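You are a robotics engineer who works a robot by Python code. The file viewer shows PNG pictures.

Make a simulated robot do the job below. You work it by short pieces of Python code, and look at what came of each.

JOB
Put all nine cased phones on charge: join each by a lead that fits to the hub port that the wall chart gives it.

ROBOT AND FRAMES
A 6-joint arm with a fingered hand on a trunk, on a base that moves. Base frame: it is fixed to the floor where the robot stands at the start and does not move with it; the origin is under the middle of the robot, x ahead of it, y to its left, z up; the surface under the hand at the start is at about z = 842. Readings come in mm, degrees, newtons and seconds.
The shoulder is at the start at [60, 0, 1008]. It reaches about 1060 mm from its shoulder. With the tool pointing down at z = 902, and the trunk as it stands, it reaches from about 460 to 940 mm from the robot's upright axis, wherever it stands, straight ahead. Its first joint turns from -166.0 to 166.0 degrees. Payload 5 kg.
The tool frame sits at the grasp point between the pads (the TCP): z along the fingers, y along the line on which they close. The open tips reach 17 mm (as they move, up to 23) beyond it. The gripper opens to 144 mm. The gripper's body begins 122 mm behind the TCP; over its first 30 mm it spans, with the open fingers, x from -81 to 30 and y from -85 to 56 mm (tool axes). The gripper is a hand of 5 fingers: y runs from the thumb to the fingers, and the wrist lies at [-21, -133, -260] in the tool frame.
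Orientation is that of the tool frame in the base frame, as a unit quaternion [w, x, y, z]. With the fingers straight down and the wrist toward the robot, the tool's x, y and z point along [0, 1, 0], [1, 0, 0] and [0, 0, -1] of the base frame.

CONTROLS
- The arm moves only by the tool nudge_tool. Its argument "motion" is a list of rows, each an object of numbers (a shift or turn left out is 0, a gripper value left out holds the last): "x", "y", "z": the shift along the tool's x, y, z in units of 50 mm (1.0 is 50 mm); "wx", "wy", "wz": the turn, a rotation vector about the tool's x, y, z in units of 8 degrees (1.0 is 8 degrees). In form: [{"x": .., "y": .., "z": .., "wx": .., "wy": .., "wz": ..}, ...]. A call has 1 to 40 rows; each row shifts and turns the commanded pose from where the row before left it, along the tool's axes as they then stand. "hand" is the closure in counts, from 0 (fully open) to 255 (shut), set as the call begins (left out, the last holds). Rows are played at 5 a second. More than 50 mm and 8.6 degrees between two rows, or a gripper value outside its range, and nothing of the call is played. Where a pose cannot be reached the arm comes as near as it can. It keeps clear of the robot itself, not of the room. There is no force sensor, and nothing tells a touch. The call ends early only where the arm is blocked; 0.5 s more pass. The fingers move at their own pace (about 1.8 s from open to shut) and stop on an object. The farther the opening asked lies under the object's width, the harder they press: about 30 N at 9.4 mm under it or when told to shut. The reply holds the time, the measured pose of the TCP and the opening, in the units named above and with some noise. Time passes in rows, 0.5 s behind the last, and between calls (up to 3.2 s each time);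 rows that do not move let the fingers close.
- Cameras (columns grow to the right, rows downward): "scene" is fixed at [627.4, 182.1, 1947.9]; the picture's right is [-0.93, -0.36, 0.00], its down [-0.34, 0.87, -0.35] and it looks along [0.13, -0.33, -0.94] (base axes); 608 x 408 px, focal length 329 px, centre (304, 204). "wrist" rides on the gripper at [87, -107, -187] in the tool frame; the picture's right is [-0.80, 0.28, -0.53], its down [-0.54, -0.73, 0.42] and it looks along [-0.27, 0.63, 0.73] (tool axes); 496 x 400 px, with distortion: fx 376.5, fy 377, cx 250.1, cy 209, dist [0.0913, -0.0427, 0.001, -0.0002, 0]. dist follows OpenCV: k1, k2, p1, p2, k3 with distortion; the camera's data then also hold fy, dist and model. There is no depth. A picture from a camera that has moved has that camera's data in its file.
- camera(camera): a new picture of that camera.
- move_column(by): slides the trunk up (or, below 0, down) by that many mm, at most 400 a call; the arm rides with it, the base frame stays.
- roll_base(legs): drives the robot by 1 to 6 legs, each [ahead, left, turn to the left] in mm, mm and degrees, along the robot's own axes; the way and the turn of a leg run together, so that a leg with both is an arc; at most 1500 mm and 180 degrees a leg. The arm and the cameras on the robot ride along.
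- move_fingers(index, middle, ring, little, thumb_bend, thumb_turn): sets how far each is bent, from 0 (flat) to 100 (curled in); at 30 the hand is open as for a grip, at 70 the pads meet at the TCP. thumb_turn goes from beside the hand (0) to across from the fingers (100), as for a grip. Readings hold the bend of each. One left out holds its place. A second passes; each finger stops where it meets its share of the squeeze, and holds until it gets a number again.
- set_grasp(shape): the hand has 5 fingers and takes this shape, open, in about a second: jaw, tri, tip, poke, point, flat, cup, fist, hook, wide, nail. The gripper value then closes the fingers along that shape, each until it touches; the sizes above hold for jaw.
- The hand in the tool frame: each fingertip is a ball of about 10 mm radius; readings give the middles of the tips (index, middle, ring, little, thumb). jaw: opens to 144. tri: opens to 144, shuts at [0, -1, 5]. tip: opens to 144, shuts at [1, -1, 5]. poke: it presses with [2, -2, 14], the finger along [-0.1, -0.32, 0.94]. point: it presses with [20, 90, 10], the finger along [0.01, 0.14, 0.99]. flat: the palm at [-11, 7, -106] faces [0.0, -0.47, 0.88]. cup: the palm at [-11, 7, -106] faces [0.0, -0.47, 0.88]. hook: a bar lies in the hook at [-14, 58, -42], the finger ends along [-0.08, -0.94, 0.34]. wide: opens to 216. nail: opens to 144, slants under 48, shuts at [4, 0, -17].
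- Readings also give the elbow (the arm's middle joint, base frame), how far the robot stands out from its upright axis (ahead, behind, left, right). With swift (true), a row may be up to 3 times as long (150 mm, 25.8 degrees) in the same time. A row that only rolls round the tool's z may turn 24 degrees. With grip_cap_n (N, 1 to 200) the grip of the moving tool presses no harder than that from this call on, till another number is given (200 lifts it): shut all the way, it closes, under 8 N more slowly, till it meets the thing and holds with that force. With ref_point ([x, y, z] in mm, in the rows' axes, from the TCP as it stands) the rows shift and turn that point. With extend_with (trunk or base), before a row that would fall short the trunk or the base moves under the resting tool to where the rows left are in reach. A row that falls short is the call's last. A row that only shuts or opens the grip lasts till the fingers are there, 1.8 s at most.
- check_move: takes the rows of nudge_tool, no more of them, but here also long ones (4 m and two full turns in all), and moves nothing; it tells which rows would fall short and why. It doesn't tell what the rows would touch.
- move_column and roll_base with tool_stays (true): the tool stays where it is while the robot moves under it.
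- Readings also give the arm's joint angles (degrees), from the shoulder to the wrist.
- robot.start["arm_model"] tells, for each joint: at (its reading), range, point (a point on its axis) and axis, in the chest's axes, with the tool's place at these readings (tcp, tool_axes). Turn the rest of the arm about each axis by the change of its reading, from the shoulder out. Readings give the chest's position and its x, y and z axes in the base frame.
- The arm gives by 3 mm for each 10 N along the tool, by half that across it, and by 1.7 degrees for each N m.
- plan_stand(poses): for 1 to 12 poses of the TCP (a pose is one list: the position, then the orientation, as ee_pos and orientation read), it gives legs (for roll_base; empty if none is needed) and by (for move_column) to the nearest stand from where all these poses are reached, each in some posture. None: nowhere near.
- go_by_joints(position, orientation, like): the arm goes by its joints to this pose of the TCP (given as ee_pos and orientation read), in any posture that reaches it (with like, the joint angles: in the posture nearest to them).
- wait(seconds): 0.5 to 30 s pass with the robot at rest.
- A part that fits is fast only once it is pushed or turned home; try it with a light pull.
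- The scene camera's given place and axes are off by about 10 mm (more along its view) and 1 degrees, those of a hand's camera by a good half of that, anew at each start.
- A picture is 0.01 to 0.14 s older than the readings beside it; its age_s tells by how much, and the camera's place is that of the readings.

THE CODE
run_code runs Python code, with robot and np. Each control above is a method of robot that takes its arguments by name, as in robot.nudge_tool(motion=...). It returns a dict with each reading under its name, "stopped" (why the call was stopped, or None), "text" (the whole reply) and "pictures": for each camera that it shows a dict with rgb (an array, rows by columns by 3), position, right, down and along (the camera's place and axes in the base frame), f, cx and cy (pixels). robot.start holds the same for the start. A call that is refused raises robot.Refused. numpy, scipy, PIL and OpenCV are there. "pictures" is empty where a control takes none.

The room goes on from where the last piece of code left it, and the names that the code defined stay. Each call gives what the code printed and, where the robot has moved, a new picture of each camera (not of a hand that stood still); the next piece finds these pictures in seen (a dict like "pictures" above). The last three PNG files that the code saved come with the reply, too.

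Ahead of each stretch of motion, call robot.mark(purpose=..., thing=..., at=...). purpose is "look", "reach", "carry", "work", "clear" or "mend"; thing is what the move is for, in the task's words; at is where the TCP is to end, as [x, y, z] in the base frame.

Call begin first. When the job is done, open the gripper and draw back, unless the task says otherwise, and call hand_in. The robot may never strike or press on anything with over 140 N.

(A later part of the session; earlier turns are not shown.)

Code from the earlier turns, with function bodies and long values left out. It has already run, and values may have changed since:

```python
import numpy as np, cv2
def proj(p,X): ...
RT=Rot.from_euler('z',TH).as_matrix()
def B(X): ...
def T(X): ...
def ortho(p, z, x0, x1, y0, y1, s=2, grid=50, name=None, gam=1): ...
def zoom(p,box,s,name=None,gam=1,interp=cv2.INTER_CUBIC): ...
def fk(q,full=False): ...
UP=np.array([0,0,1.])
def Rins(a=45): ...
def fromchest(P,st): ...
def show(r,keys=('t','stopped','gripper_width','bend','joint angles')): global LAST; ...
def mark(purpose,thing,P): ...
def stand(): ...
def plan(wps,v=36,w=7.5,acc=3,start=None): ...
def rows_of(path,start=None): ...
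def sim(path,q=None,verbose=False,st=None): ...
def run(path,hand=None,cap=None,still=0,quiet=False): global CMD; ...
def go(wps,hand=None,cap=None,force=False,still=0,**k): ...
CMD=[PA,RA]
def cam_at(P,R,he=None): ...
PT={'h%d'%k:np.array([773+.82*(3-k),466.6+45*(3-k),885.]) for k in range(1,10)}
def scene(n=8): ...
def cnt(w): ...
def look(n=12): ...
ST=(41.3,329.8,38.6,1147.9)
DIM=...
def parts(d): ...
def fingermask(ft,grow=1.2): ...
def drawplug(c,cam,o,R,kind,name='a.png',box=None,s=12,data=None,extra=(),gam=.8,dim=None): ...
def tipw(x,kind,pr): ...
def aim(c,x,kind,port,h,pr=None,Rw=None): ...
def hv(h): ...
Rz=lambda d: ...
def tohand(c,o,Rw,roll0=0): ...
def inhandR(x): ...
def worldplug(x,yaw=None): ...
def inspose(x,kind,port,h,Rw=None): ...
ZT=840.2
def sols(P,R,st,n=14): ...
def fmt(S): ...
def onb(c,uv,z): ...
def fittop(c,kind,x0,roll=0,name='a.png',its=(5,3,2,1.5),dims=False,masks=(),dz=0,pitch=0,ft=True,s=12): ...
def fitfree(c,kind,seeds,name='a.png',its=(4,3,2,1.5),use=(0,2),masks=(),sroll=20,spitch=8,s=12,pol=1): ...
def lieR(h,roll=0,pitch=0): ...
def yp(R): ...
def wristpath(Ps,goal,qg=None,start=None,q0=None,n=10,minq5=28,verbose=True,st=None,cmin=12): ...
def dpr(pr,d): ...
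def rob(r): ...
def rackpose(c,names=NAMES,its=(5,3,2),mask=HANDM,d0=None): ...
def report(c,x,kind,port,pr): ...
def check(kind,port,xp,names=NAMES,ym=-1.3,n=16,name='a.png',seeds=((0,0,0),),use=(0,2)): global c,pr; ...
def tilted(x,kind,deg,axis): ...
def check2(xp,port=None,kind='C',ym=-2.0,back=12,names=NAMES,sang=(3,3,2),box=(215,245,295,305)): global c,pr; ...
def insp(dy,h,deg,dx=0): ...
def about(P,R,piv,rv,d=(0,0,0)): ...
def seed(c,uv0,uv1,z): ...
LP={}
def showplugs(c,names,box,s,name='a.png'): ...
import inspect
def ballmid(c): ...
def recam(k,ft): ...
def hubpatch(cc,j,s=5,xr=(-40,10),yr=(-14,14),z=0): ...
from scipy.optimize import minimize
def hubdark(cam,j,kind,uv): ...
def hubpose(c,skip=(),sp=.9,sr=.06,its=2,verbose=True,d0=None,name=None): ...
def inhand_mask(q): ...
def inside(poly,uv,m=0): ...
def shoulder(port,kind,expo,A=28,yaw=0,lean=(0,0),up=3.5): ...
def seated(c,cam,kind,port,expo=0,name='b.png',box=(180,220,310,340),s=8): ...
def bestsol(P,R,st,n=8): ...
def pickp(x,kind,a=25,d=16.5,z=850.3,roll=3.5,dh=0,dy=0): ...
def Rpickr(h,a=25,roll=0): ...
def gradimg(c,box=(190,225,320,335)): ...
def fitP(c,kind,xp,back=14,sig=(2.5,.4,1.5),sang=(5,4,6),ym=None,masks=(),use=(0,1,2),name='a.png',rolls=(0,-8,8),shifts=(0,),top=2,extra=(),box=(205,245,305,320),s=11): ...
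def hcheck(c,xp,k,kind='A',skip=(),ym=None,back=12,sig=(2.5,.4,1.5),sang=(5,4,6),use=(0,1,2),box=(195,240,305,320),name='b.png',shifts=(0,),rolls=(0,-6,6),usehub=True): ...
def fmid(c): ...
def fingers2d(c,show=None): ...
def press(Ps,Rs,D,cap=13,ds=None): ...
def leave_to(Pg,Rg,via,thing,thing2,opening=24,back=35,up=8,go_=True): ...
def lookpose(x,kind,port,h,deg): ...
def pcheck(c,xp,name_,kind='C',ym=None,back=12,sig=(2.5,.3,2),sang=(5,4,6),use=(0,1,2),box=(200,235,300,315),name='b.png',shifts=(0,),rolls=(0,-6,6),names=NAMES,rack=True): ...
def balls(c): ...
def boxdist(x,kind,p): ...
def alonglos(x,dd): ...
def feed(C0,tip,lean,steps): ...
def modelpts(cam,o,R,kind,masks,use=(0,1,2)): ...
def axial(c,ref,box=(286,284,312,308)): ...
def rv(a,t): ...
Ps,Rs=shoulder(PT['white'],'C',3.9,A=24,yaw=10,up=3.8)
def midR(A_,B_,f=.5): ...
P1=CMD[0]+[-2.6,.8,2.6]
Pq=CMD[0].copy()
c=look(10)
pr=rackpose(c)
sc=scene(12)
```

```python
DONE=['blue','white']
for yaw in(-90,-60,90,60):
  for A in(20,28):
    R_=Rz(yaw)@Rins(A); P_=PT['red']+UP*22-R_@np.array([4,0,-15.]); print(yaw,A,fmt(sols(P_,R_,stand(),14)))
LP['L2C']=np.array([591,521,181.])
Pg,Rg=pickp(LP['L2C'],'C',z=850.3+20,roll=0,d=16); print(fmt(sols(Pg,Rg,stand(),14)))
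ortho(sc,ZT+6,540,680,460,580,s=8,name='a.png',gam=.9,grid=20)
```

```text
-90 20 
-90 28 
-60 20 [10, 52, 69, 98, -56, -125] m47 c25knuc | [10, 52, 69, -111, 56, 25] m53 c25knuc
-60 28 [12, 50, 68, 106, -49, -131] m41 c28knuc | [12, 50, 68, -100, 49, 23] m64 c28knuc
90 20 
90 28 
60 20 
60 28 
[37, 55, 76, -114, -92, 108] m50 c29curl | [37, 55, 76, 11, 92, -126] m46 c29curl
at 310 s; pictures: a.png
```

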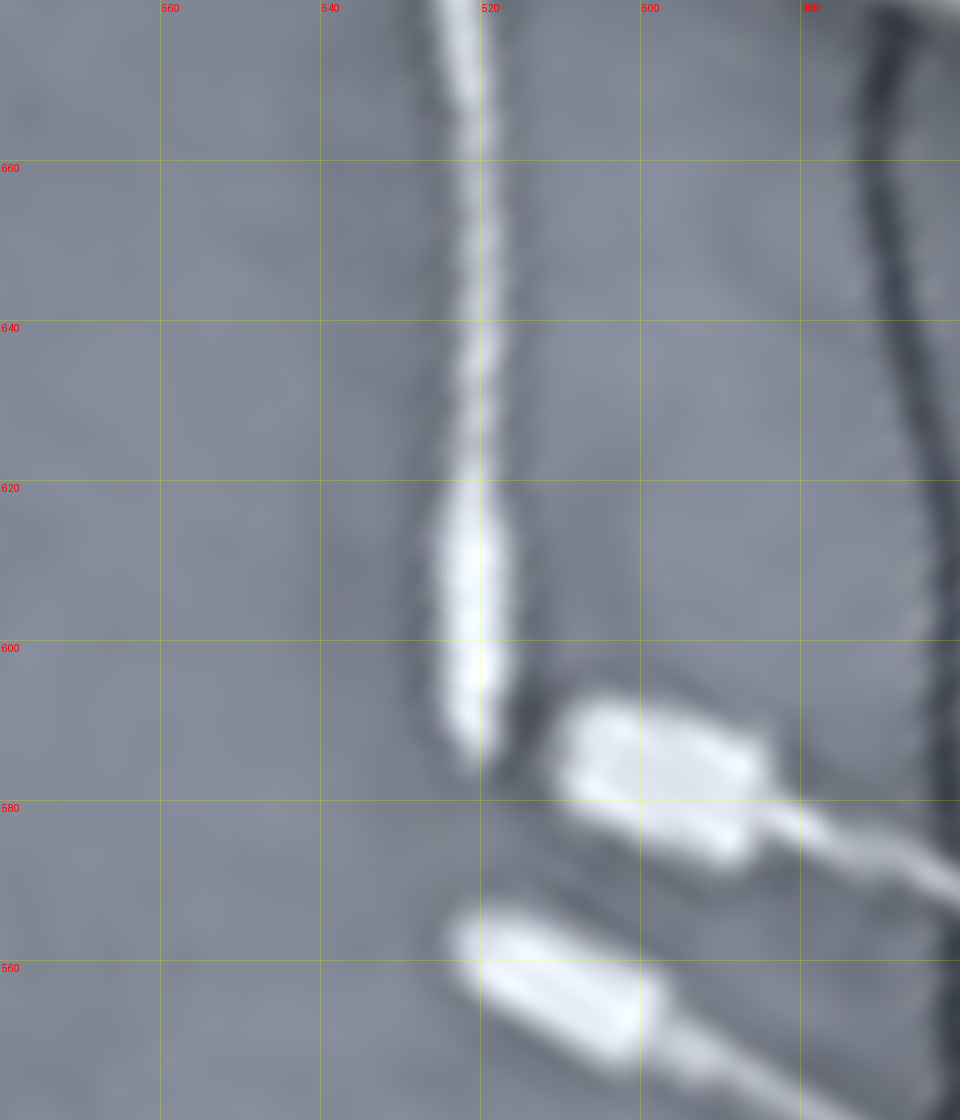

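```python
LP['L2C']=np.array([593,521,180.])
Pg,Rg=pickp(LP['L2C'],'C',z=850.3+20,roll=0,d=16)
leave_to(Pg,Rg,[[730,520,1040],[635,520,950]],'phone plug of the lead for the white phone','phone plug of the lead for the red phone',opening=22,back=45,up=12)
c=look(); zoom(c,(150,200,350,400),5,'b.png',gam=.7)
```

```text
wristpath turn 99 (direct 91) clear 65 (0, 0) [[10, 30, 5], [10, 44, 13], [6, 64, 18], [1, 89, 16], [0, 108, 7]]
  sim: rows 17 err 0.0 jump 11 margin 40 q5 57..91 clear 29 ('curl2', 'table') q [  37.   55.    0.   77. -114.  -91.  108.]
TCP [ 869.9  522.5 1019.1] t=311.0 stopped=None gripper_width=26.1 bend=[72.0, 93.0, 95.0, 97.0, 49.0, 100.0] joint angles=[39.9, 38.3, 0.0, 94.9, -61.4, -56.1, -11.5]
   meas-cmd [ 3.3  0.6 -3.3] [-0.26  0.2   0.16]
TCP [606.2 523.  853.3] t=315.0 stopped=None gripper_width=22.8 bend=[72.0, 93.0, 95.0, 96.0, 49.0, 100.0] joint angles=[36.6, 55.0, 0.0, 75.6, -113.8, -91.7, 109.1]
   meas-cmd [ 1.1  1.8 -0.2] [0.04 0.32 0.12]
W146 pose-cmd [1.9 1.2 0.6] [-0.14  0.31  0.05] fk-cmd [1.4 1.6 1.8]
at 315 s; pictures: scene, wrist, b.png
```

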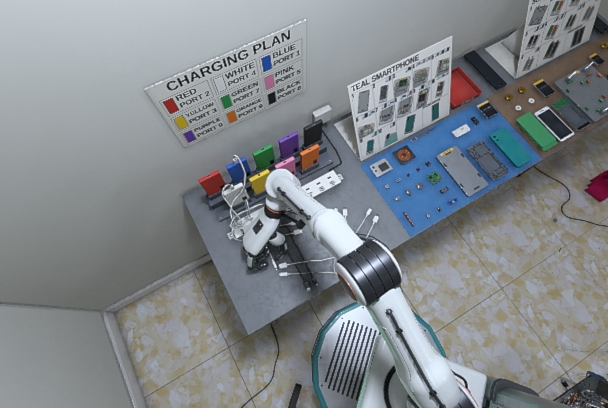

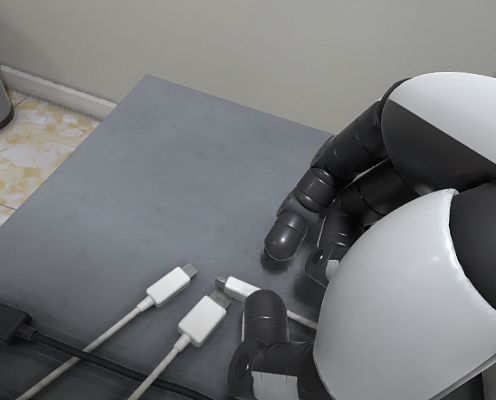

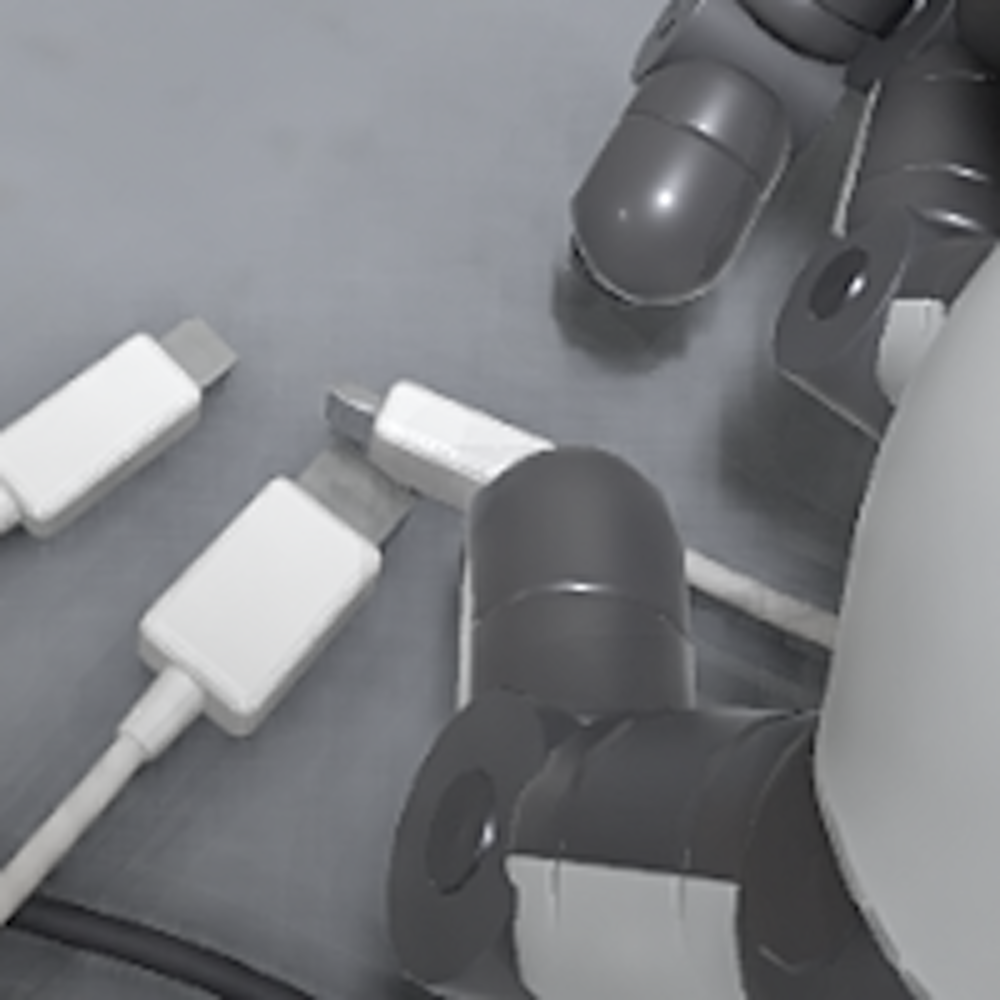

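```python
LP['L6A']=np.array(fittop(c,'A',seed(c,(216,303),(189,335),8.3),name=None)[:3]); LP['L6C']=np.array(fittop(c,'C',seed(c,(185,272),(151,297),6.5),name=None)[:3])
s0=seed(c,(227,283),(262,298),7); print(s0)
xf,(o,Rw)=fitfree(c,'C',[s0+[r,0] for r in(30,50,70,90,110)],name='a.png')
for st in((80,331,38.6,1147.5),(100,331,38.6,1147.5),(110,331,38.6,1147.5)):
  for A in(15,25):
    R_=Rz(-90)@Rins(A); P_=PT['red']+UP*22-R_@np.array([4,0,-15.]); print(st,A,fmt(sols(P_,R_,st,10)))
```

```text
top fit [586.1  506.73  70.12  23.32  15.83] n 37 res 0.21
top fit [562.05 518.82  62.28  23.33  12.1 ] n 37 res 0.08
[np.float64(587.5474909100649), np.float64(520.6239284209406), np.float64(175.64492384033386)]
   54.9 [587.6 522.1 175.2  59.7   0.3] +- [0.3 0.9 2.6 0.7 4.5]
   53.8 [587.7 521.9 175.1  66.3  -1. ] +- [0.5 0.1 2.6 0.7 5.2]
   48.8 [587.3 519.6 176.3  92.7   2. ] +- [0.1 0.4 1.6 1.4 2.2]
(80, 331, 38.6, 1147.5) 15 
(80, 331, 38.6, 1147.5) 25 [7, 78, 18, 138, -97, -132] m16 c17knuc | [7, 78, 18, -100, 97, -10] m16 c17knuc
(100, 331, 38.6, 1147.5) 15 [5, 75, 29, 132, -100, -127] m27 c17knuc | [5, 75, 29, -110, 100, -9] m27 c17knuc
(100, 331, 38.6, 1147.5) 25 [6, 68, 37, 136, -94, -124] m28 c17knuc | [6, 68, 37, -101, 94, -1] m35 c17knuc
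(110, 331, 38.6, 1147.5) 15 [4, 72, 36, 131, -100, -124] m33 c17knuc | [4, 72, 36, -110, 100, -5] m34 c17knuc
(110, 331, 38.6, 1147.5) 25 [5, 65, 42, 135, -94, -122] m29 c17knuc | [5, 65, 42, -101, 94, 2] m40 c17knuc
at 315 s; pictures: a.png
```

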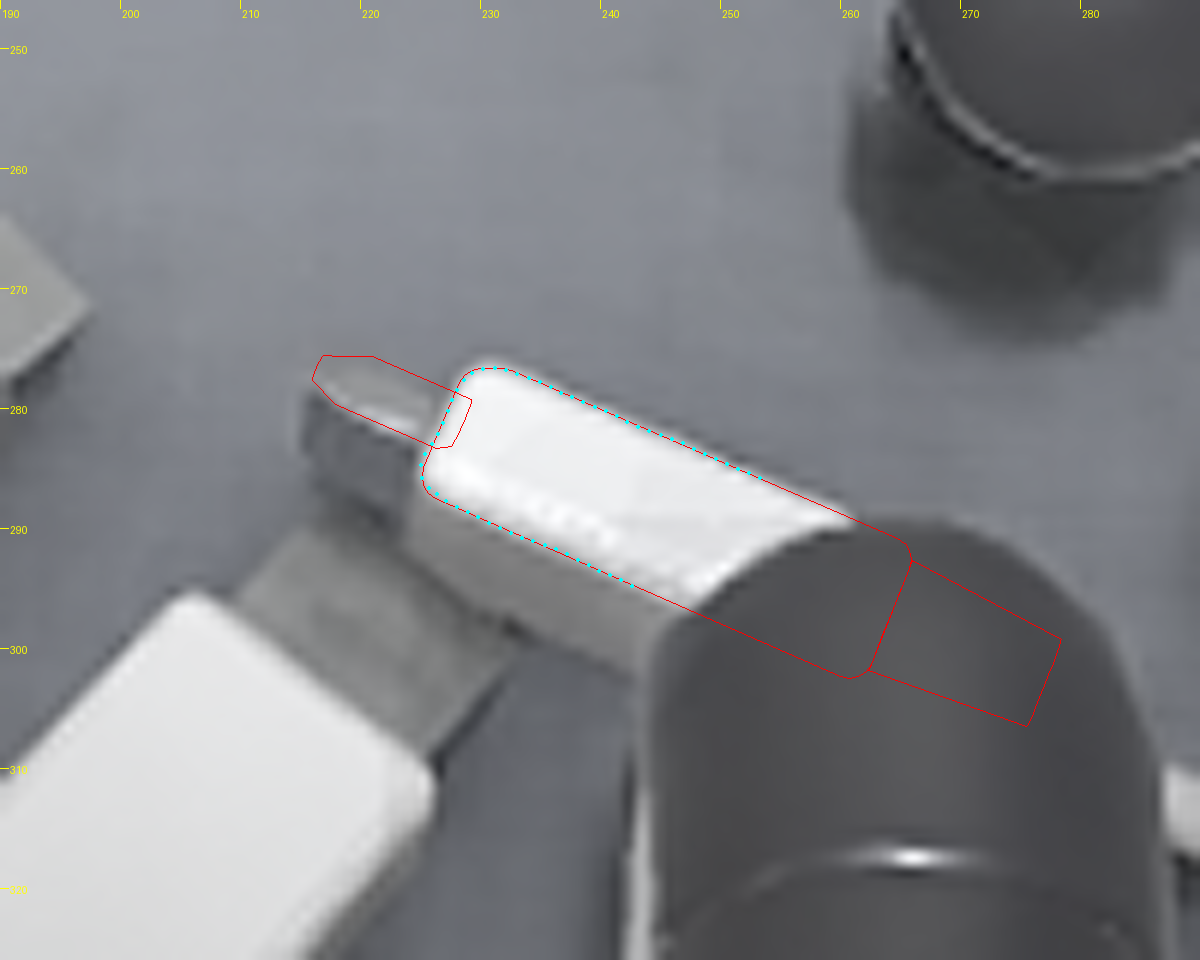

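```python
LP['L2C']=np.array([587.3,519.6,176.3])
print({k:v for k,v in LAST.items() if 'stand' in k or 'out' in k}, ST)
h=np.radians(stand()[2]); d=np.array([60,-4.]); leg=[d@[np.cos(h),np.sin(h)],d@[-np.sin(h),np.cos(h)],0]
mark('reach','phone plug of the lead for the red phone',CMD[0])
r=robot.roll_base(legs=[[round(float(v),1) for v in leg]],tool_stays=True); print(r['text'][:900])
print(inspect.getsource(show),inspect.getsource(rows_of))
```

```text
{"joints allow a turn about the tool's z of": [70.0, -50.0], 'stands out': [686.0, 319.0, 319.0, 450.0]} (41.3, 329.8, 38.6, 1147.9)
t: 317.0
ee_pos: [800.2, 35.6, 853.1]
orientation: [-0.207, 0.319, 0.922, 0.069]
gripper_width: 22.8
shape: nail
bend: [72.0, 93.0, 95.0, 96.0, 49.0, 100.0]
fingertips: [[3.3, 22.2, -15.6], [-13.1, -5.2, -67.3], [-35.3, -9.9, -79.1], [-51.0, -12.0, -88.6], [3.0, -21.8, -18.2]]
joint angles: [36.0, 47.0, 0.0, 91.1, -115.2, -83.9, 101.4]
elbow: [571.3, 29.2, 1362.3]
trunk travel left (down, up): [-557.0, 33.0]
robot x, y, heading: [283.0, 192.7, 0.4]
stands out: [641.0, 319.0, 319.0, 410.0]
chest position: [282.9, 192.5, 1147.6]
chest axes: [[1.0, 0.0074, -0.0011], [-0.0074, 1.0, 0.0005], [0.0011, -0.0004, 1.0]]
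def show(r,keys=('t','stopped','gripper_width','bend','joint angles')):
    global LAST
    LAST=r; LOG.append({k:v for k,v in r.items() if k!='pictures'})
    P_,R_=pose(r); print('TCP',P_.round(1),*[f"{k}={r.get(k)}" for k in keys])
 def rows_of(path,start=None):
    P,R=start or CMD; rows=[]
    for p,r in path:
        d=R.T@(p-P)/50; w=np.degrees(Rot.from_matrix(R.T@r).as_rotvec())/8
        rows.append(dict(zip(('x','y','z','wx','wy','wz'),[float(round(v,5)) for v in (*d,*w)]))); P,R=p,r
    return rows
at 317 s; pictures: scene, wrist
```

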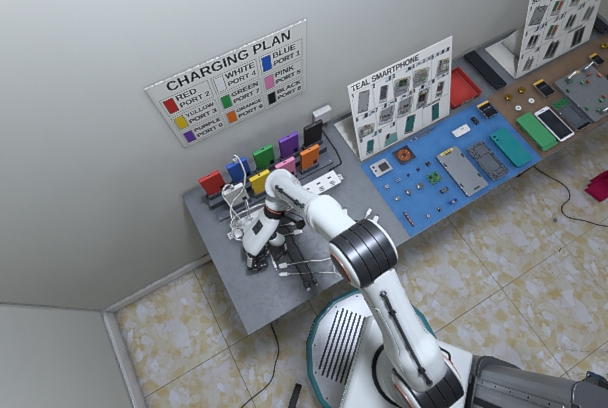

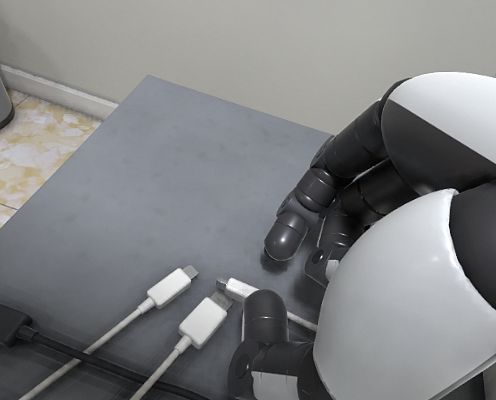

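```python
show(r); ST=stand(); print(ST)
c=look()
print(fittop(c,'A',LP['L6A'],name=None),fittop(c,'C',LP['L6C'],name=None))
def fitW(c,kind,x0,name='a.png',sroll=6,spitch=3,s=11):
    "plug resting on the bench, by the sturdier edge score; x0=[X,Y,h,roll,pitch]"
    V=np.r_[tuple(parts(DIM[kind])[:2])]; x0=np.array(x0,float); S=np.array([2,2,4,sroll,spitch])
    def pose_(x):
        R=lieR(x[2],x[3],x[4]); return np.array([x[0],x[1],ZT-(V@R.T)[:,2].min()]),R
    m=proj(c,B(pose_(x0)[0]-hv(x0[2])*10)); bx=(max(0,int(m[0])-60),max(0,int(m[1])-60),min(496,int(m[0])+60),min(400,int(m[1])+60)); GI,_=gradimg(c,bx); mk=fingermask(c['ft'],1.5)
    def cost(z,M,lev):
        o,R=pose_(x0+z*S); uv=proj(c,B(M[0]@R.T+o)); G=GI[lev]; i=np.clip((uv-bx[:2])*4-.5,0,np.array(G.shape[1::-1])-1.01); i0=i.astype(int); f=i-i0; fx,fy=f[:,:1],f[:,1:]
        g=(G[i0[:,1],i0[:,0]]*(1-fx)+G[i0[:,1],i0[:,0]+1]*fx)*(1-fy)+(G[i0[:,1]+1,i0[:,0]]*(1-fx)+G[i0[:,1]+1,i0[:,0]+1]*fx)*fy
        gn=np.linalg.norm(g[:,:3]*M[1][:,:1]+g[:,3:]*M[1][:,1:],axis=1)/1.73; return -(M[2]*gn/(gn+(8,18)[lev])).sum()*.6+.5*(z**2).sum()
    z=np.zeros(5)
    for lev in(0,0,1):
        o,R=pose_(x0+z*S); M=modelpts(c,B(o),RT@R,kind,mk); st_=np.array([.6,.6,2,3,1])/S*(1,.4)[lev]
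        r_=minimize(cost,z,args=(M,lev),method='Nelder-Mead',options=dict(xatol=.01,fatol=.01,maxfev=400,initial_simplex=np.r_[[z],z+np.diag(st_)])); z=r_.x
    x=x0+z*S; o,R=pose_(x); print('   bench fit',round(-r_.fun,1),x.round(1))
    if name: drawplug(c,c,B(o),RT@R,kind,name,s=s,gam=.7)
    return x,(o,R)
xf,(o,Rw)=fitW(c,'C',[587.3,519.6,176.3,90,0])
```

```text
TCP [605.9 523.9 853.1] t=317.0 stopped=None gripper_width=22.8 bend=[72.0, 93.0, 95.0, 96.0, 49.0, 100.0] joint angles=[36.0, 47.0, 0.0, 91.1, -115.2, -83.9, 101.4]
(np.float64(102.7057716032447), np.float64(326.40493942246366), np.float64(38.723981029442754), np.float64(1147.6))
W147 pose-cmd [0.9 1.9 0.1] [-0.23  0.17  0.16] fk-cmd [1.6 3.  1.1]
top fit [586.04 506.38  70.07  23.31  15.82] n 37 res 0.17
top fit [562.05 518.36  62.27  23.34  12.09] n 37 res 0.07
[586.04 506.38  70.07] [562.05 518.36  62.27]
   bench fit 34.4 [587.3 519.6 174.5  90.4  -0.9]
at 317 s; pictures: a.png
```

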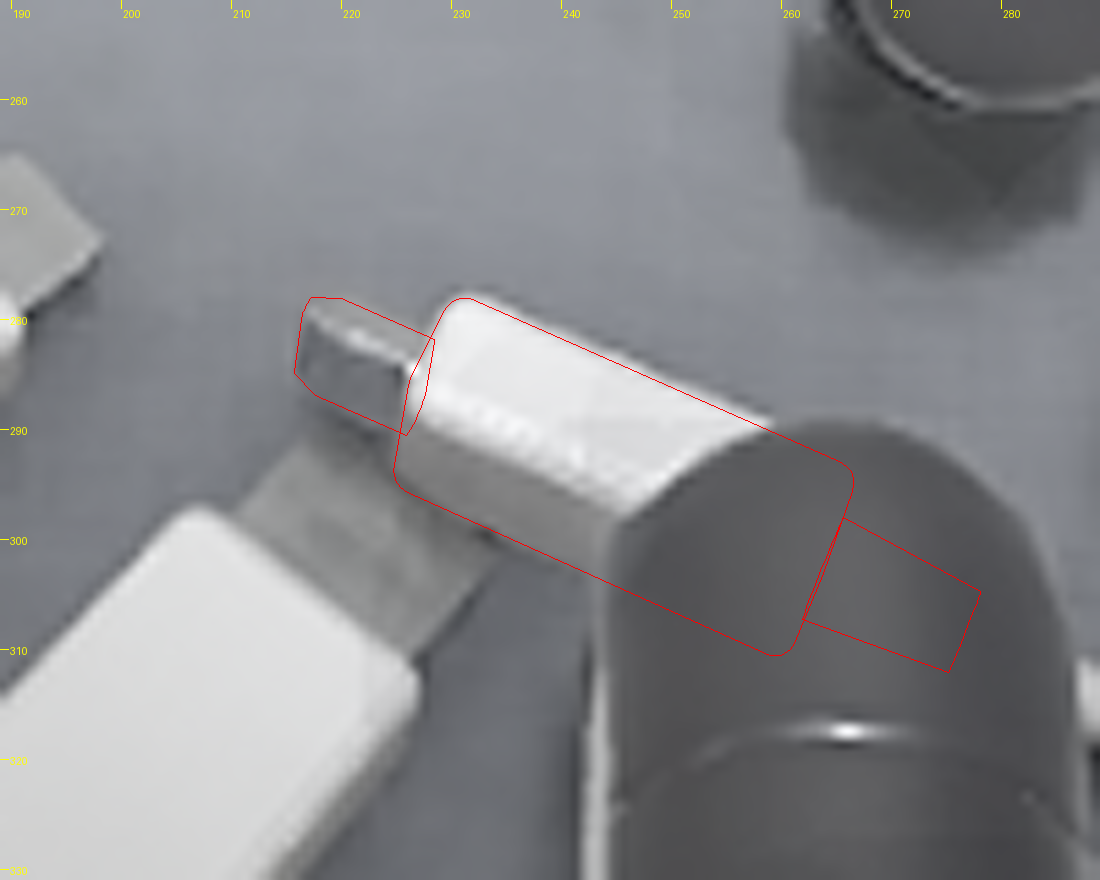

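```python
LP['L2C']=xf[:3].copy(); off=c['pr'][0]-CMD[0]
Pg,Rg=pickp(LP['L2C'],'C',a=27,z=850.0,roll=0,d=18,dy=0); Pg=Pg-[off[0],off[1],0]
mark('reach','phone plug of the lead for the red phone',Pg)
go([(Pg+UP*8,Rg),(Pg,Rg)],v=10,acc=2,hand=cnt(17))
print(LAST['fingertips'])
run([(Pg,Rg)],hand=255,cap=13,still=1)
c=look(); print(LAST['fingertips'],ballmid(c))
xf,(o,Rw)=fitW(c,'C',list(LP['L2C'])+[90,0])
xp=tohand(c,o,Rw,xf[3]); print(xp,[round(boxdist(xp,'C',b),2) for b in balls(c)],balls(c))
```

```text
sim: rows 4 err 0.0 jump 1 margin 49 q5 80..83 clear 7 ('curl2', 'table') q [  38.   48.    0.   94. -114.  -80.  100.]
TCP [601.2 520.3 835. ] t=318.1 stopped=None gripper_width=16.1 bend=[73.0, 93.0, 95.0, 96.0, 51.0, 100.0] joint angles=[37.6, 48.7, 0.0, 92.4, -113.8, -81.2, 101.7]
   meas-cmd [1.3 3.7 1.7] [-0.22  0.57  0.31]
[[3.4, 17.2, -16.5], [-12.3, -5.8, -67.4], [-35.3, -9.9, -79.1], [-51.0, -12.0, -88.6], [3.1, -19.5, -17.9]]
TCP [600.2 519.1 834.1] t=319.2 stopped=None gripper_width=5.1 bend=[74.0, 95.0, 97.0, 98.0, 55.0, 100.0] joint angles=[37.6, 48.6, 0.0, 92.6, -113.9, -81.0, 101.6]
   meas-cmd [0.2 2.5 0.8] [-0.29  0.43  0.33]
W148 pose-cmd [0.7 2.5 1.6] [-0.31  0.42  0.37] fk-cmd [1.9 2.6 1.9]
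[[4.3, 10.8, -15.8], [-12.4, -5.1, -71.0], [-35.9, -9.7, -82.2], [-51.1, -10.8, -91.0], [3.1, -13.1, -19.1]] (array([605.06, 529.62, 850.82]), array([605.52, 505.6 , 853.34]))
   bench fit 39.4 [586.9 518.2 179.6  91.7  -0.8]
[17.36 -2.21 -3.79 28.23 -4.65 91.66] [np.float64(8.48), np.float64(9.59)] [[  4.99  11.05 -15.8 ]
 [  3.82 -13.18 -19.1 ]]
at 320 s; pictures: scene, wrist, a.png
```

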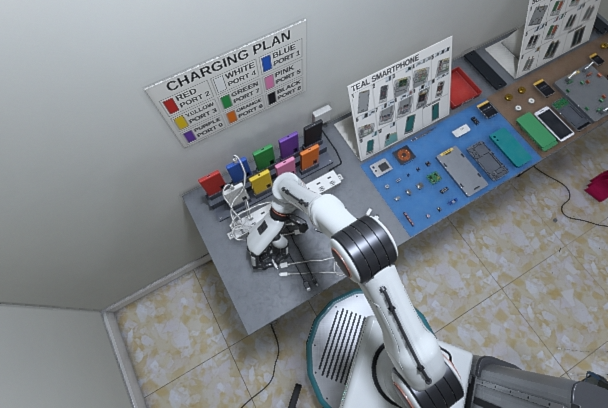

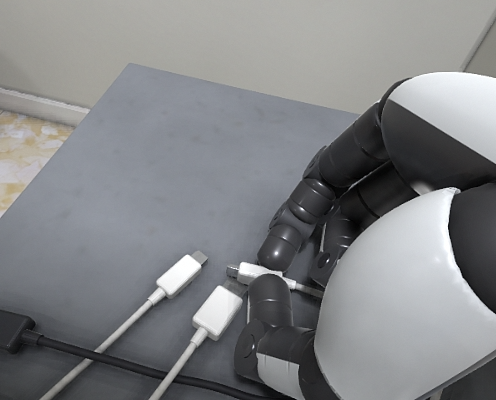

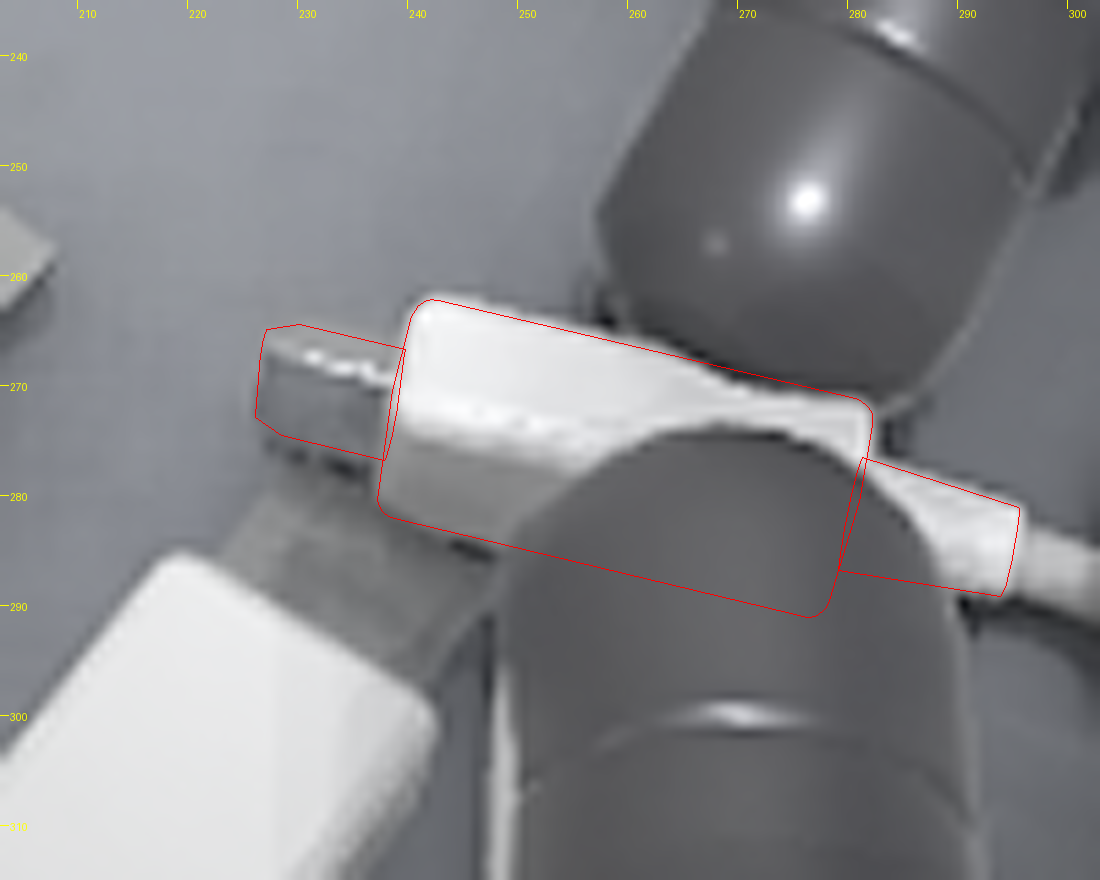

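```python
xh=xp.copy(); B0=balls(c); D0=[boxdist(xh,'C',b) for b in B0]
sc=scene(6); zoom(sc,(0,230,260,408),4,'a.png',gam=.8)
for uv in((118,322),(130,360),(144,400),(160,300),(200,278)): print(uv,onb(sc,uv,0).round(0))
for uv in((0,92),(60,108),(77,112)): print(uv,onb(c,(uv[0],uv[1]+17),0).round(0))
Pi,Ri=inspose(xh,'C',PT['red'],8); print(yp(Ri),fmt(sols(Pi,Ri,stand(),14)))
for q,m,_ in sols(Pi,Ri,stand(),14): print(fromchest(fk(q,True)[2],stand()).round(0).tolist())
```

```text
(118, 322) [ 935. 1424.    0.]
(130, 360) [ 716. 1434.    0.]
(144, 400) [ 499. 1437.    0.]
(160, 300) [ 926. 1176.    0.]
(200, 278) [922. 927.   0.]
(0, 92) [-508. 1456.    0.]
(60, 108) [-265. 1444.    0.]
(77, 112) [-198. 1443.    0.]
[-89.  28.   5.] [5, 63, 44, 133, -91, -118] m31 c18knuc | [5, 63, 44, -101, 91, 9] m42 c18knuc
[[149.0, 364.0, 976.0], [149.0, 364.0, 1148.0], [427.0, 548.0, 1273.0], [541.0, 623.0, 1271.0], [763.0, 770.0, 1187.0], [808.0, 721.0, 1164.0]]
[[149.0, 364.0, 976.0], [149.0, 364.0, 1148.0], [427.0, 548.0, 1273.0], [541.0, 623.0, 1271.0], [764.0, 770.0, 1187.0], [808.0, 721.0, 1164.0]]
at 320 s; pictures: a.png
```

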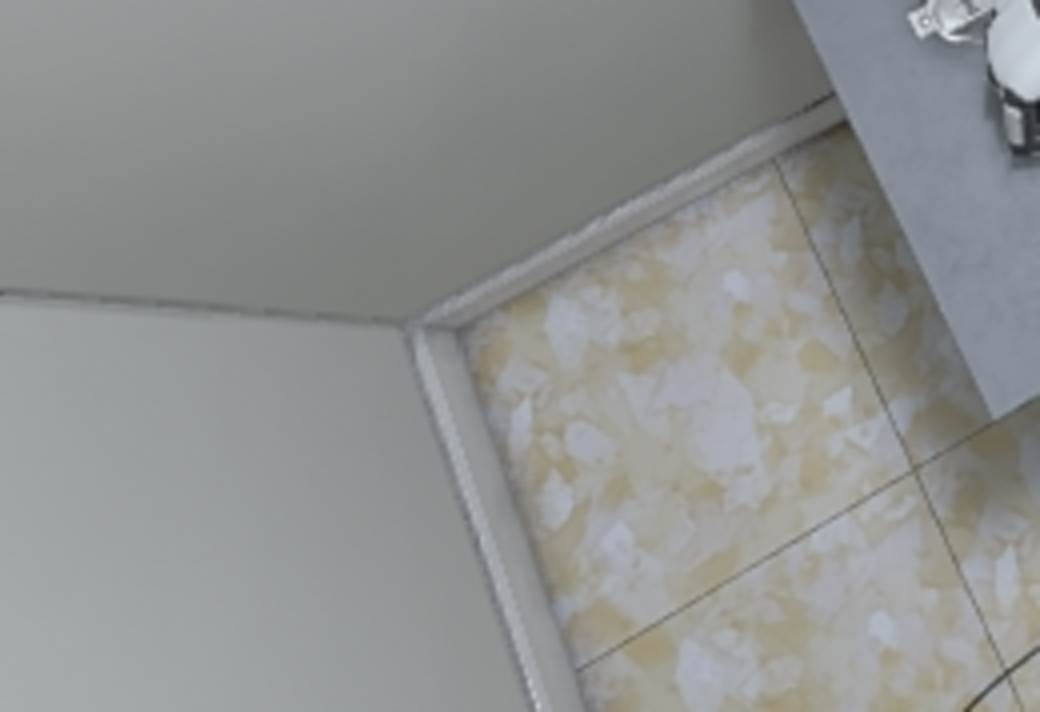

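```python
Rw=lookpose(xh,'C',PT['red'],8,3)
Pi,Ri=inspose(xh,'C',PT['red'],9,Rw)
s1=(CMD[0]+UP*22,CMD[1])
W=wristpath([[625,590,915],[690,650,975],[790,650,1045],[880,590,1085]],(Pi,Ri),start=s1,n=16)
path=plan([(CMD[0]+UP*9,CMD[1]),s1]+W); ok,q=sim(path)
for p_ in path[::2]: print(tipw(xh,'C',p_).round(0),yp(p_[1]),(p_[1]@inhandR(xh))[:,0].round(1))
```

```text
wristpath turn 163 (direct 117) clear 32 (45, 0) [[-19, 114, 10], [-37, 103, 20], [-41, 88, 25], [-46, 74, 28], [-50, 61, 32], [-56, 47, 32], [-67, 36, 26], [-82, 31, 14]]
  sim: rows 25 err 0.0 jump 15 margin 13 q5 40..89 clear 18 ('knuckle', 'wall') q [   6.   61.    0.   46.  134.  -89. -117.]
[579. 516. 856.] [ -5. 117.   0.] [-1.  0. -0.]
[580. 529. 877.] [-14. 115.   6.] [-1.   0.2 -0.1]
[586. 557. 891.] [-25. 111.  13.] [-0.9  0.4 -0.1]
[598. 588. 911.] [-35. 105.  19.] [-0.8  0.6 -0.3]
[621. 628. 935.] [-41.  93.  23.] [-0.6  0.7 -0.4]
[668. 664. 967.] [-44.  79.  27.] [-0.4  0.7 -0.6]
[ 727.  667. 1006.] [-48.  67.  30.] [-0.2  0.7 -0.7]
[ 791.  667. 1039.] [-52.  54.  32.] [-0.   0.6 -0.8]
[ 845.  637. 1061.] [-58.  44.  31.] [ 0.2  0.5 -0.8]
[ 879.  606. 1068.] [-66.  37.  27.] [ 0.3  0.3 -0.9]
[ 898.  586. 1062.] [-75.  32.  20.] [ 0.2  0.2 -1. ]
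[ 908.  570. 1048.] [-85.  31.  10.] [ 0.1  0.1 -1. ]
[ 909.  564. 1037.] [-90.  31.   5.] [-0.   0.1 -1. ]
at 320 s; pictures: none, as the robot has not moved
```

```python
mark('carry','phone plug of the lead for the red phone',Pi)
run(path)
c=look(16); print(LAST['fingertips']); Bl=balls(c); print(Bl,B0)
ym=(xh[:3]-inhandR(xh)[:,0]*14)[1]+(Bl[:,1]-B0[:,1]).mean()
x,pr,e=pcheck(c,xh,'red',ym=ym,back=14,sang=(8,5,8),rolls=(0,-10,10)); print([round(boxdist(x,'C',b),2) for b in Bl],D0)
```

```text
TCP [ 910.8  556.1 1057.5] t=325.0 stopped=None gripper_width=2.1 bend=[75.0, 100.0, 100.0, 100.0, 55.0, 100.0] joint angles=[5.7, 61.5, 0.0, 45.3, 134.2, -88.8, -117.8]
   meas-cmd [0.3 4.9 0.2] [-0.15  0.22  0.23]
W149 pose-cmd [0.4 4.4 0.1] [-0.14  0.15  0.17] fk-cmd [1.2 2.7 2.5]
[[4.9, 10.0, -17.0], [-12.3, -2.6, -83.0], [-36.3, -5.6, -92.7], [-51.8, -7.6, -99.7], [2.3, -13.2, -17.3]]
[[  5.17  10.42 -17.  ]
 [  3.35 -11.44 -17.3 ]] [[  4.99  11.05 -15.8 ]
 [  3.82 -13.18 -19.1 ]]
  rack pose [ 1.28 -0.09 -0.05 -0.01 -0.1  -0.07] +- [0.13 0.18 0.1 ] [('red', 61, 0.05), ('blue', 47, 0.1), ('green', 20, 0.36), ('white', 47, 0.2)]
   fit 46.1 [17.4 -1.7 -3.6 26.7 -4.9 96.4] tip [23.6 -2.3 -0.5]
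tip-port [2.05 4.29 8.92] lean [-0.3  4.3] twist -4.5 pose-cmd [1.6 4.3 0. ]
[np.float64(7.1), np.float64(8.58)] [np.float64(8.475472997734261), np.float64(9.594210177868838)]
at 325 s; pictures: scene, wrist, b.png, a.png
```

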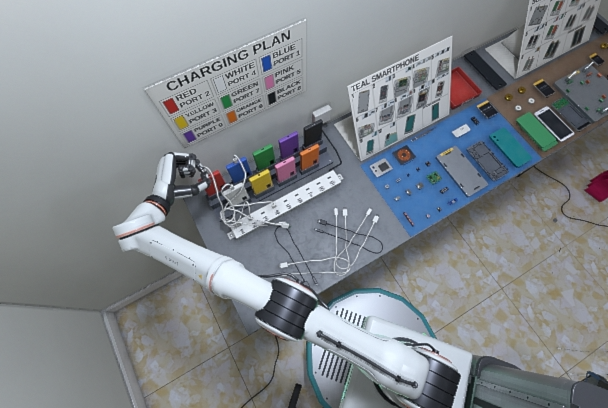

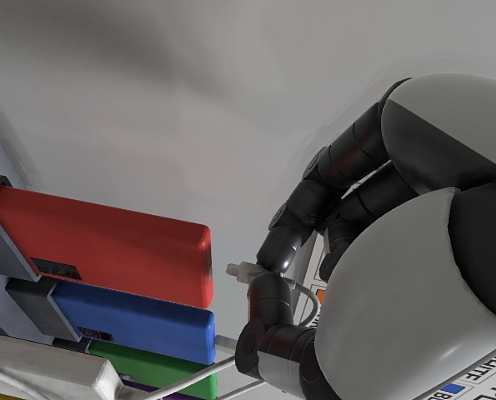

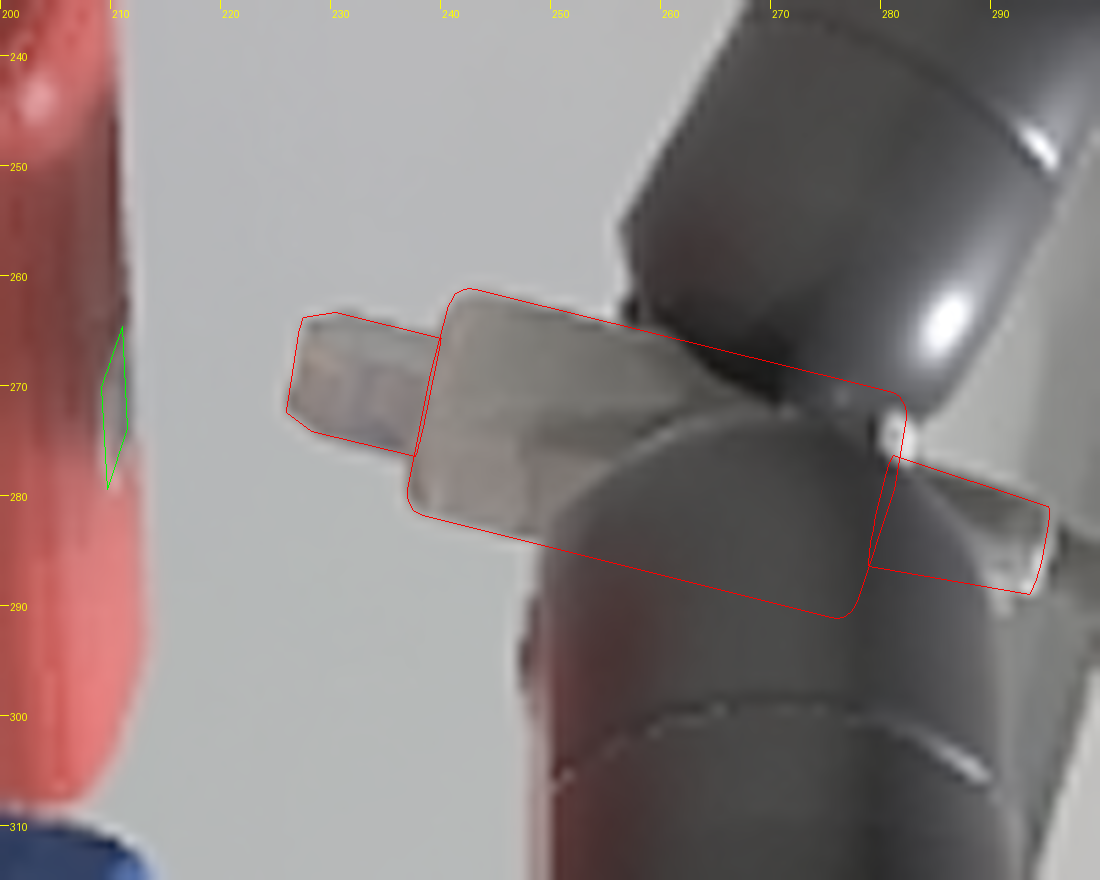

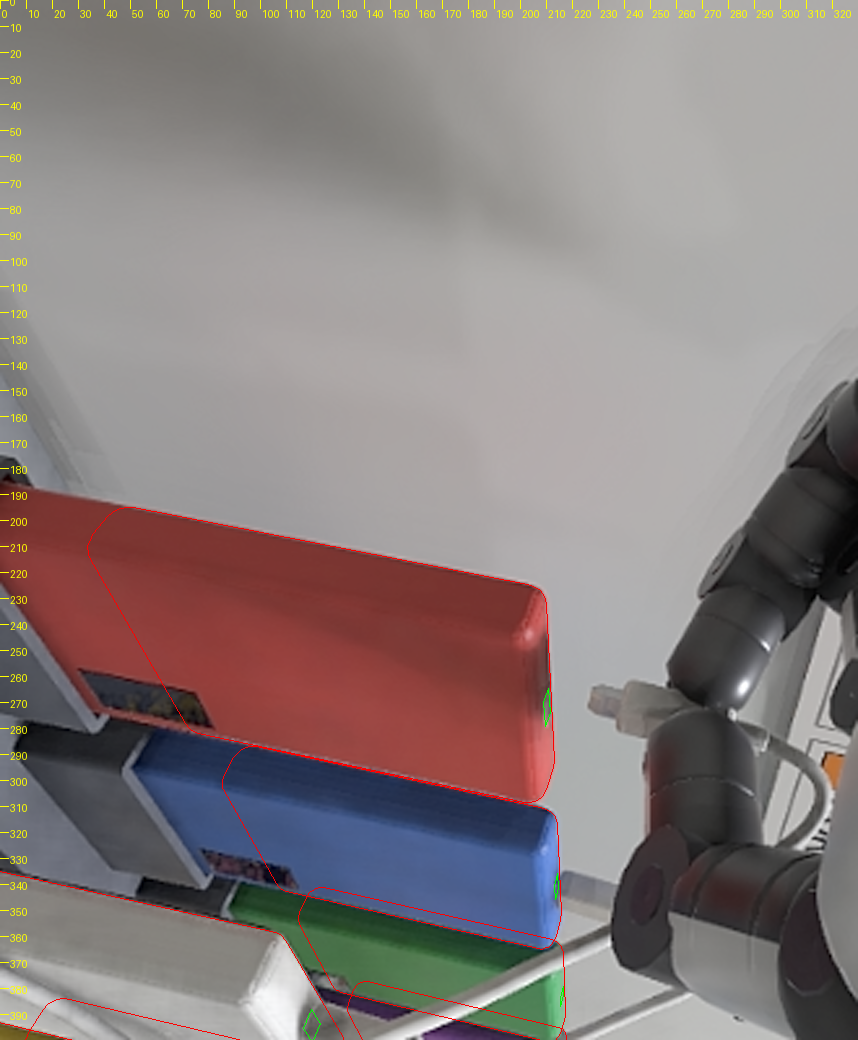

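```python
xh=x.copy(); ymh=ym
# the commanded pose drifted from my copy in the base move: take the measured one
CMD=[pr[0].copy(),pr[1].copy()]; c['cmd']=(CMD[0].copy(),CMD[1].copy())
mark('work','phone plug of the lead for the red phone',CMD[0]-UP*16)
Pa,Ra=aim(c,xh,'C',PT['red'],1.0,pr,Rw=Rz(-1)@worldplug(xh))
go([(Pa+UP*3,Ra),(Pa,Ra)],v=8,w=4,acc=2,still=1)
c=look(16); print(LAST['fingertips']); Bl=balls(c)
x,pr,e=pcheck(c,xh,'red',ym=ymh,back=14,sig=(2.5,.15,2),sang=(4,3,4),rolls=(0,),rack=False); print([round(boxdist(x,'C',b),2) for b in Bl])
```

```text
sim: rows 3 err 0.0 jump 4 margin 32 q5 86..88 clear 18 ('knuckle', 'wall') q [   5.   60.    0.   52.  128.  -86. -116.]
TCP [ 910.7  552.1 1050.1] t=326.8 stopped=None gripper_width=2.2 bend=[74.0, 100.0, 100.0, 100.0, 55.0, 100.0] joint angles=[5.2, 59.7, 0.0, 52.3, 127.6, -85.9, -116.2]
   meas-cmd [ 0.1 -0.6 -0.2] [ 0.   -0.04  0.11]
W150 pose-cmd [ 0.5 -1.  -0.3] [-0.05 -0.06  0.03] fk-cmd [ 0.  -1.8  0.9]
[[4.9, 10.0, -17.0], [-12.3, -2.6, -83.0], [-36.3, -5.6, -92.7], [-51.8, -7.6, -99.7], [2.3, -13.2, -17.3]]
  rack pose [-0.1   0.84 -0.04 -0.01 -0.04 -0.15] +- [0.12 0.16 0.08] [('red', 66, 0.08), ('blue', 53, 0.23), ('green', 7, 2.02), ('white', 46, 0.09)]
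   fit 42.0 [17.6 -1.4 -3.6 25.3 -3.5 98.6] tip [23.8 -1.8 -0.7]
tip-port [1.   0.12 0.49] lean [1.3 1.5] twist -3.2 pose-cmd [ 0.4 -0.1 -0.4]
[np.float64(5.37), np.float64(9.39)]
at 327 s; pictures: scene, wrist, b.png
```

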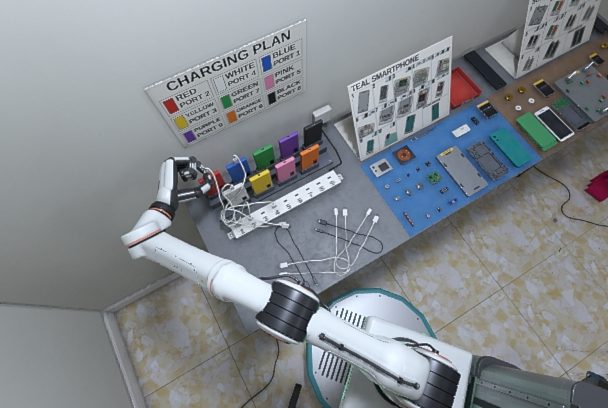

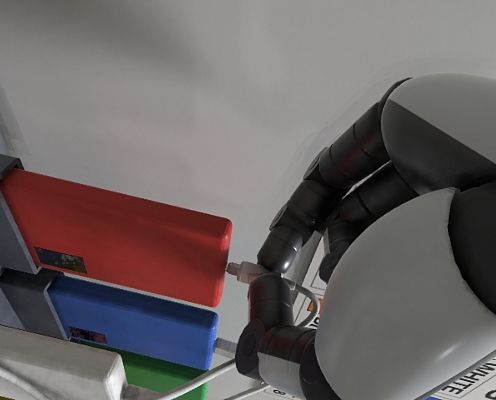

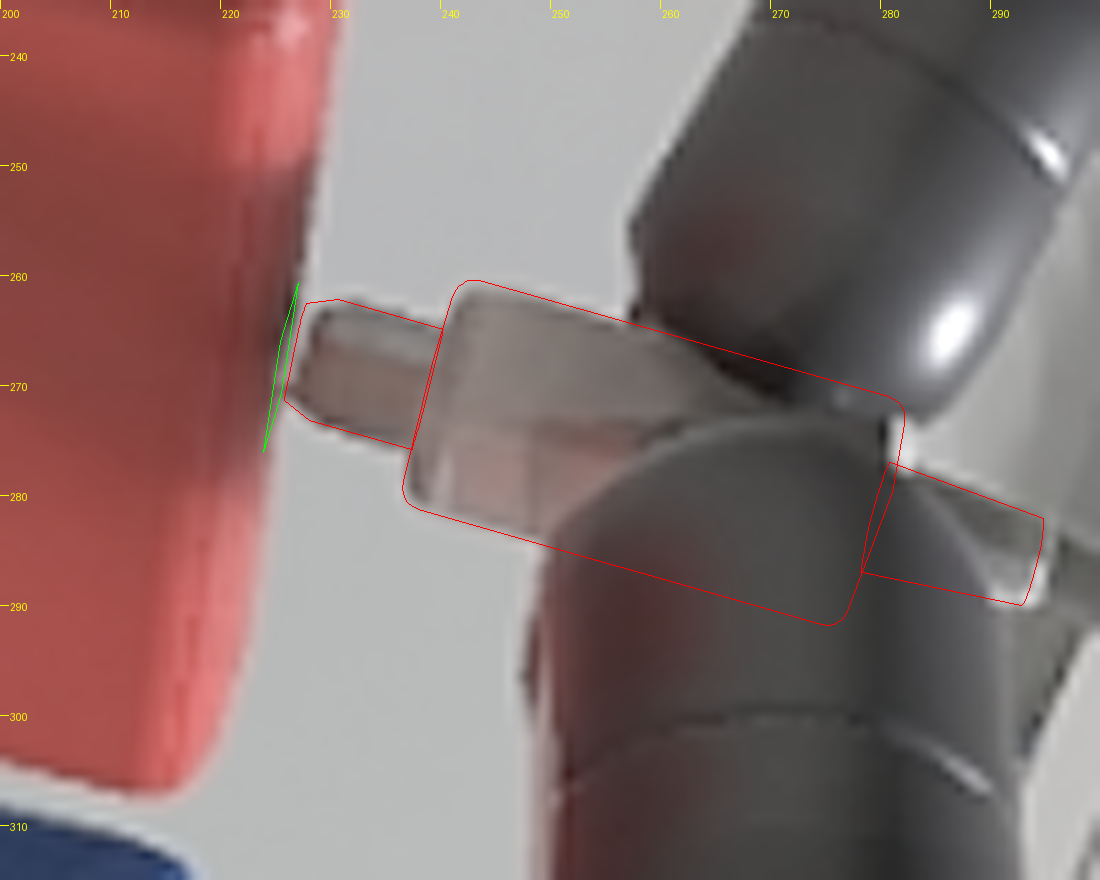

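```python
xq=x.copy(); Nn=xq[:3]-inhandR(xq)[:,0]*17; xq[3:5]=23.5,-4.5; xq[:3]=Nn+inhandR(xq)[:,0]*17
for sy in(.15,2):
    x,pr,e=pcheck(c,xq,'red',ym=ymh,back=15,sig=(2.5,sy,2),sang=(6,.6,4),rolls=(0,),rack=False,names=['red','blue','white'])
c149=recam('W149',[[4.9,10.0,-17.0]]*4+[[2.3,-13.2,-17.3]]); c148=recam('W148',[[4.3,10.8,-15.8]]*4+[[3.1,-13.1,-19.1]])
for cc,x_ in((c149,xh),(c148,xp)): y=fitP(cc,'C',x_,back=15,sig=(2.5,2,3),sang=(6,.6,4),rolls=(0,),name=None,top=1); print((y[:3]-inhandR(y)[:,0]*15).round(2))
print((xp[:3]-inhandR(xp)[:,0]*15).round(2),ymh)
```

```text
rack pose [-0.09  0.83 -0.04  0.   -0.03 -0.15] +- [0.12 0.16 0.08] [('red', 66, 0.07), ('blue', 53, 0.23), ('white', 46, 0.09)]
   fit 42.7 [17.9 -1.7 -4.2 23.4 -4.5 98. ] tip [24.2 -2.2 -1.4]
tip-port [0.49 0.9  0.48] lean [0.2 3.3] twist -2.5 pose-cmd [ 0.4 -0.2 -0.4]
  rack pose [-0.09  0.83 -0.04  0.   -0.03 -0.15] +- [0.12 0.16 0.08] [('red', 66, 0.07), ('blue', 53, 0.23), ('white', 46, 0.09)]
   fit 42.9 [18.4 -2.8 -6.1 23.1 -4.6 98.7] tip [24.7 -3.4 -3.4]
tip-port [-0.8   2.84  0.8 ] lean [0.1 3.6] twist -3.1 pose-cmd [ 0.4 -0.2 -0.4]
   fit 47.0 [17.8 -2.4 -4.9 26.3 -4.9 97.1] tip [24.  -3.  -1.8]
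[  4.46  -1.15 -11.49]
   fit 44.7 [17.5 -2.4 -4.1 28.2 -4.7 91.5] tip [23.6 -3.  -0.9]
[  4.34  -1.16 -11.18]
[  4.19  -0.99 -10.86] -0.5153661825810794
at 327 s; pictures: b.png
```

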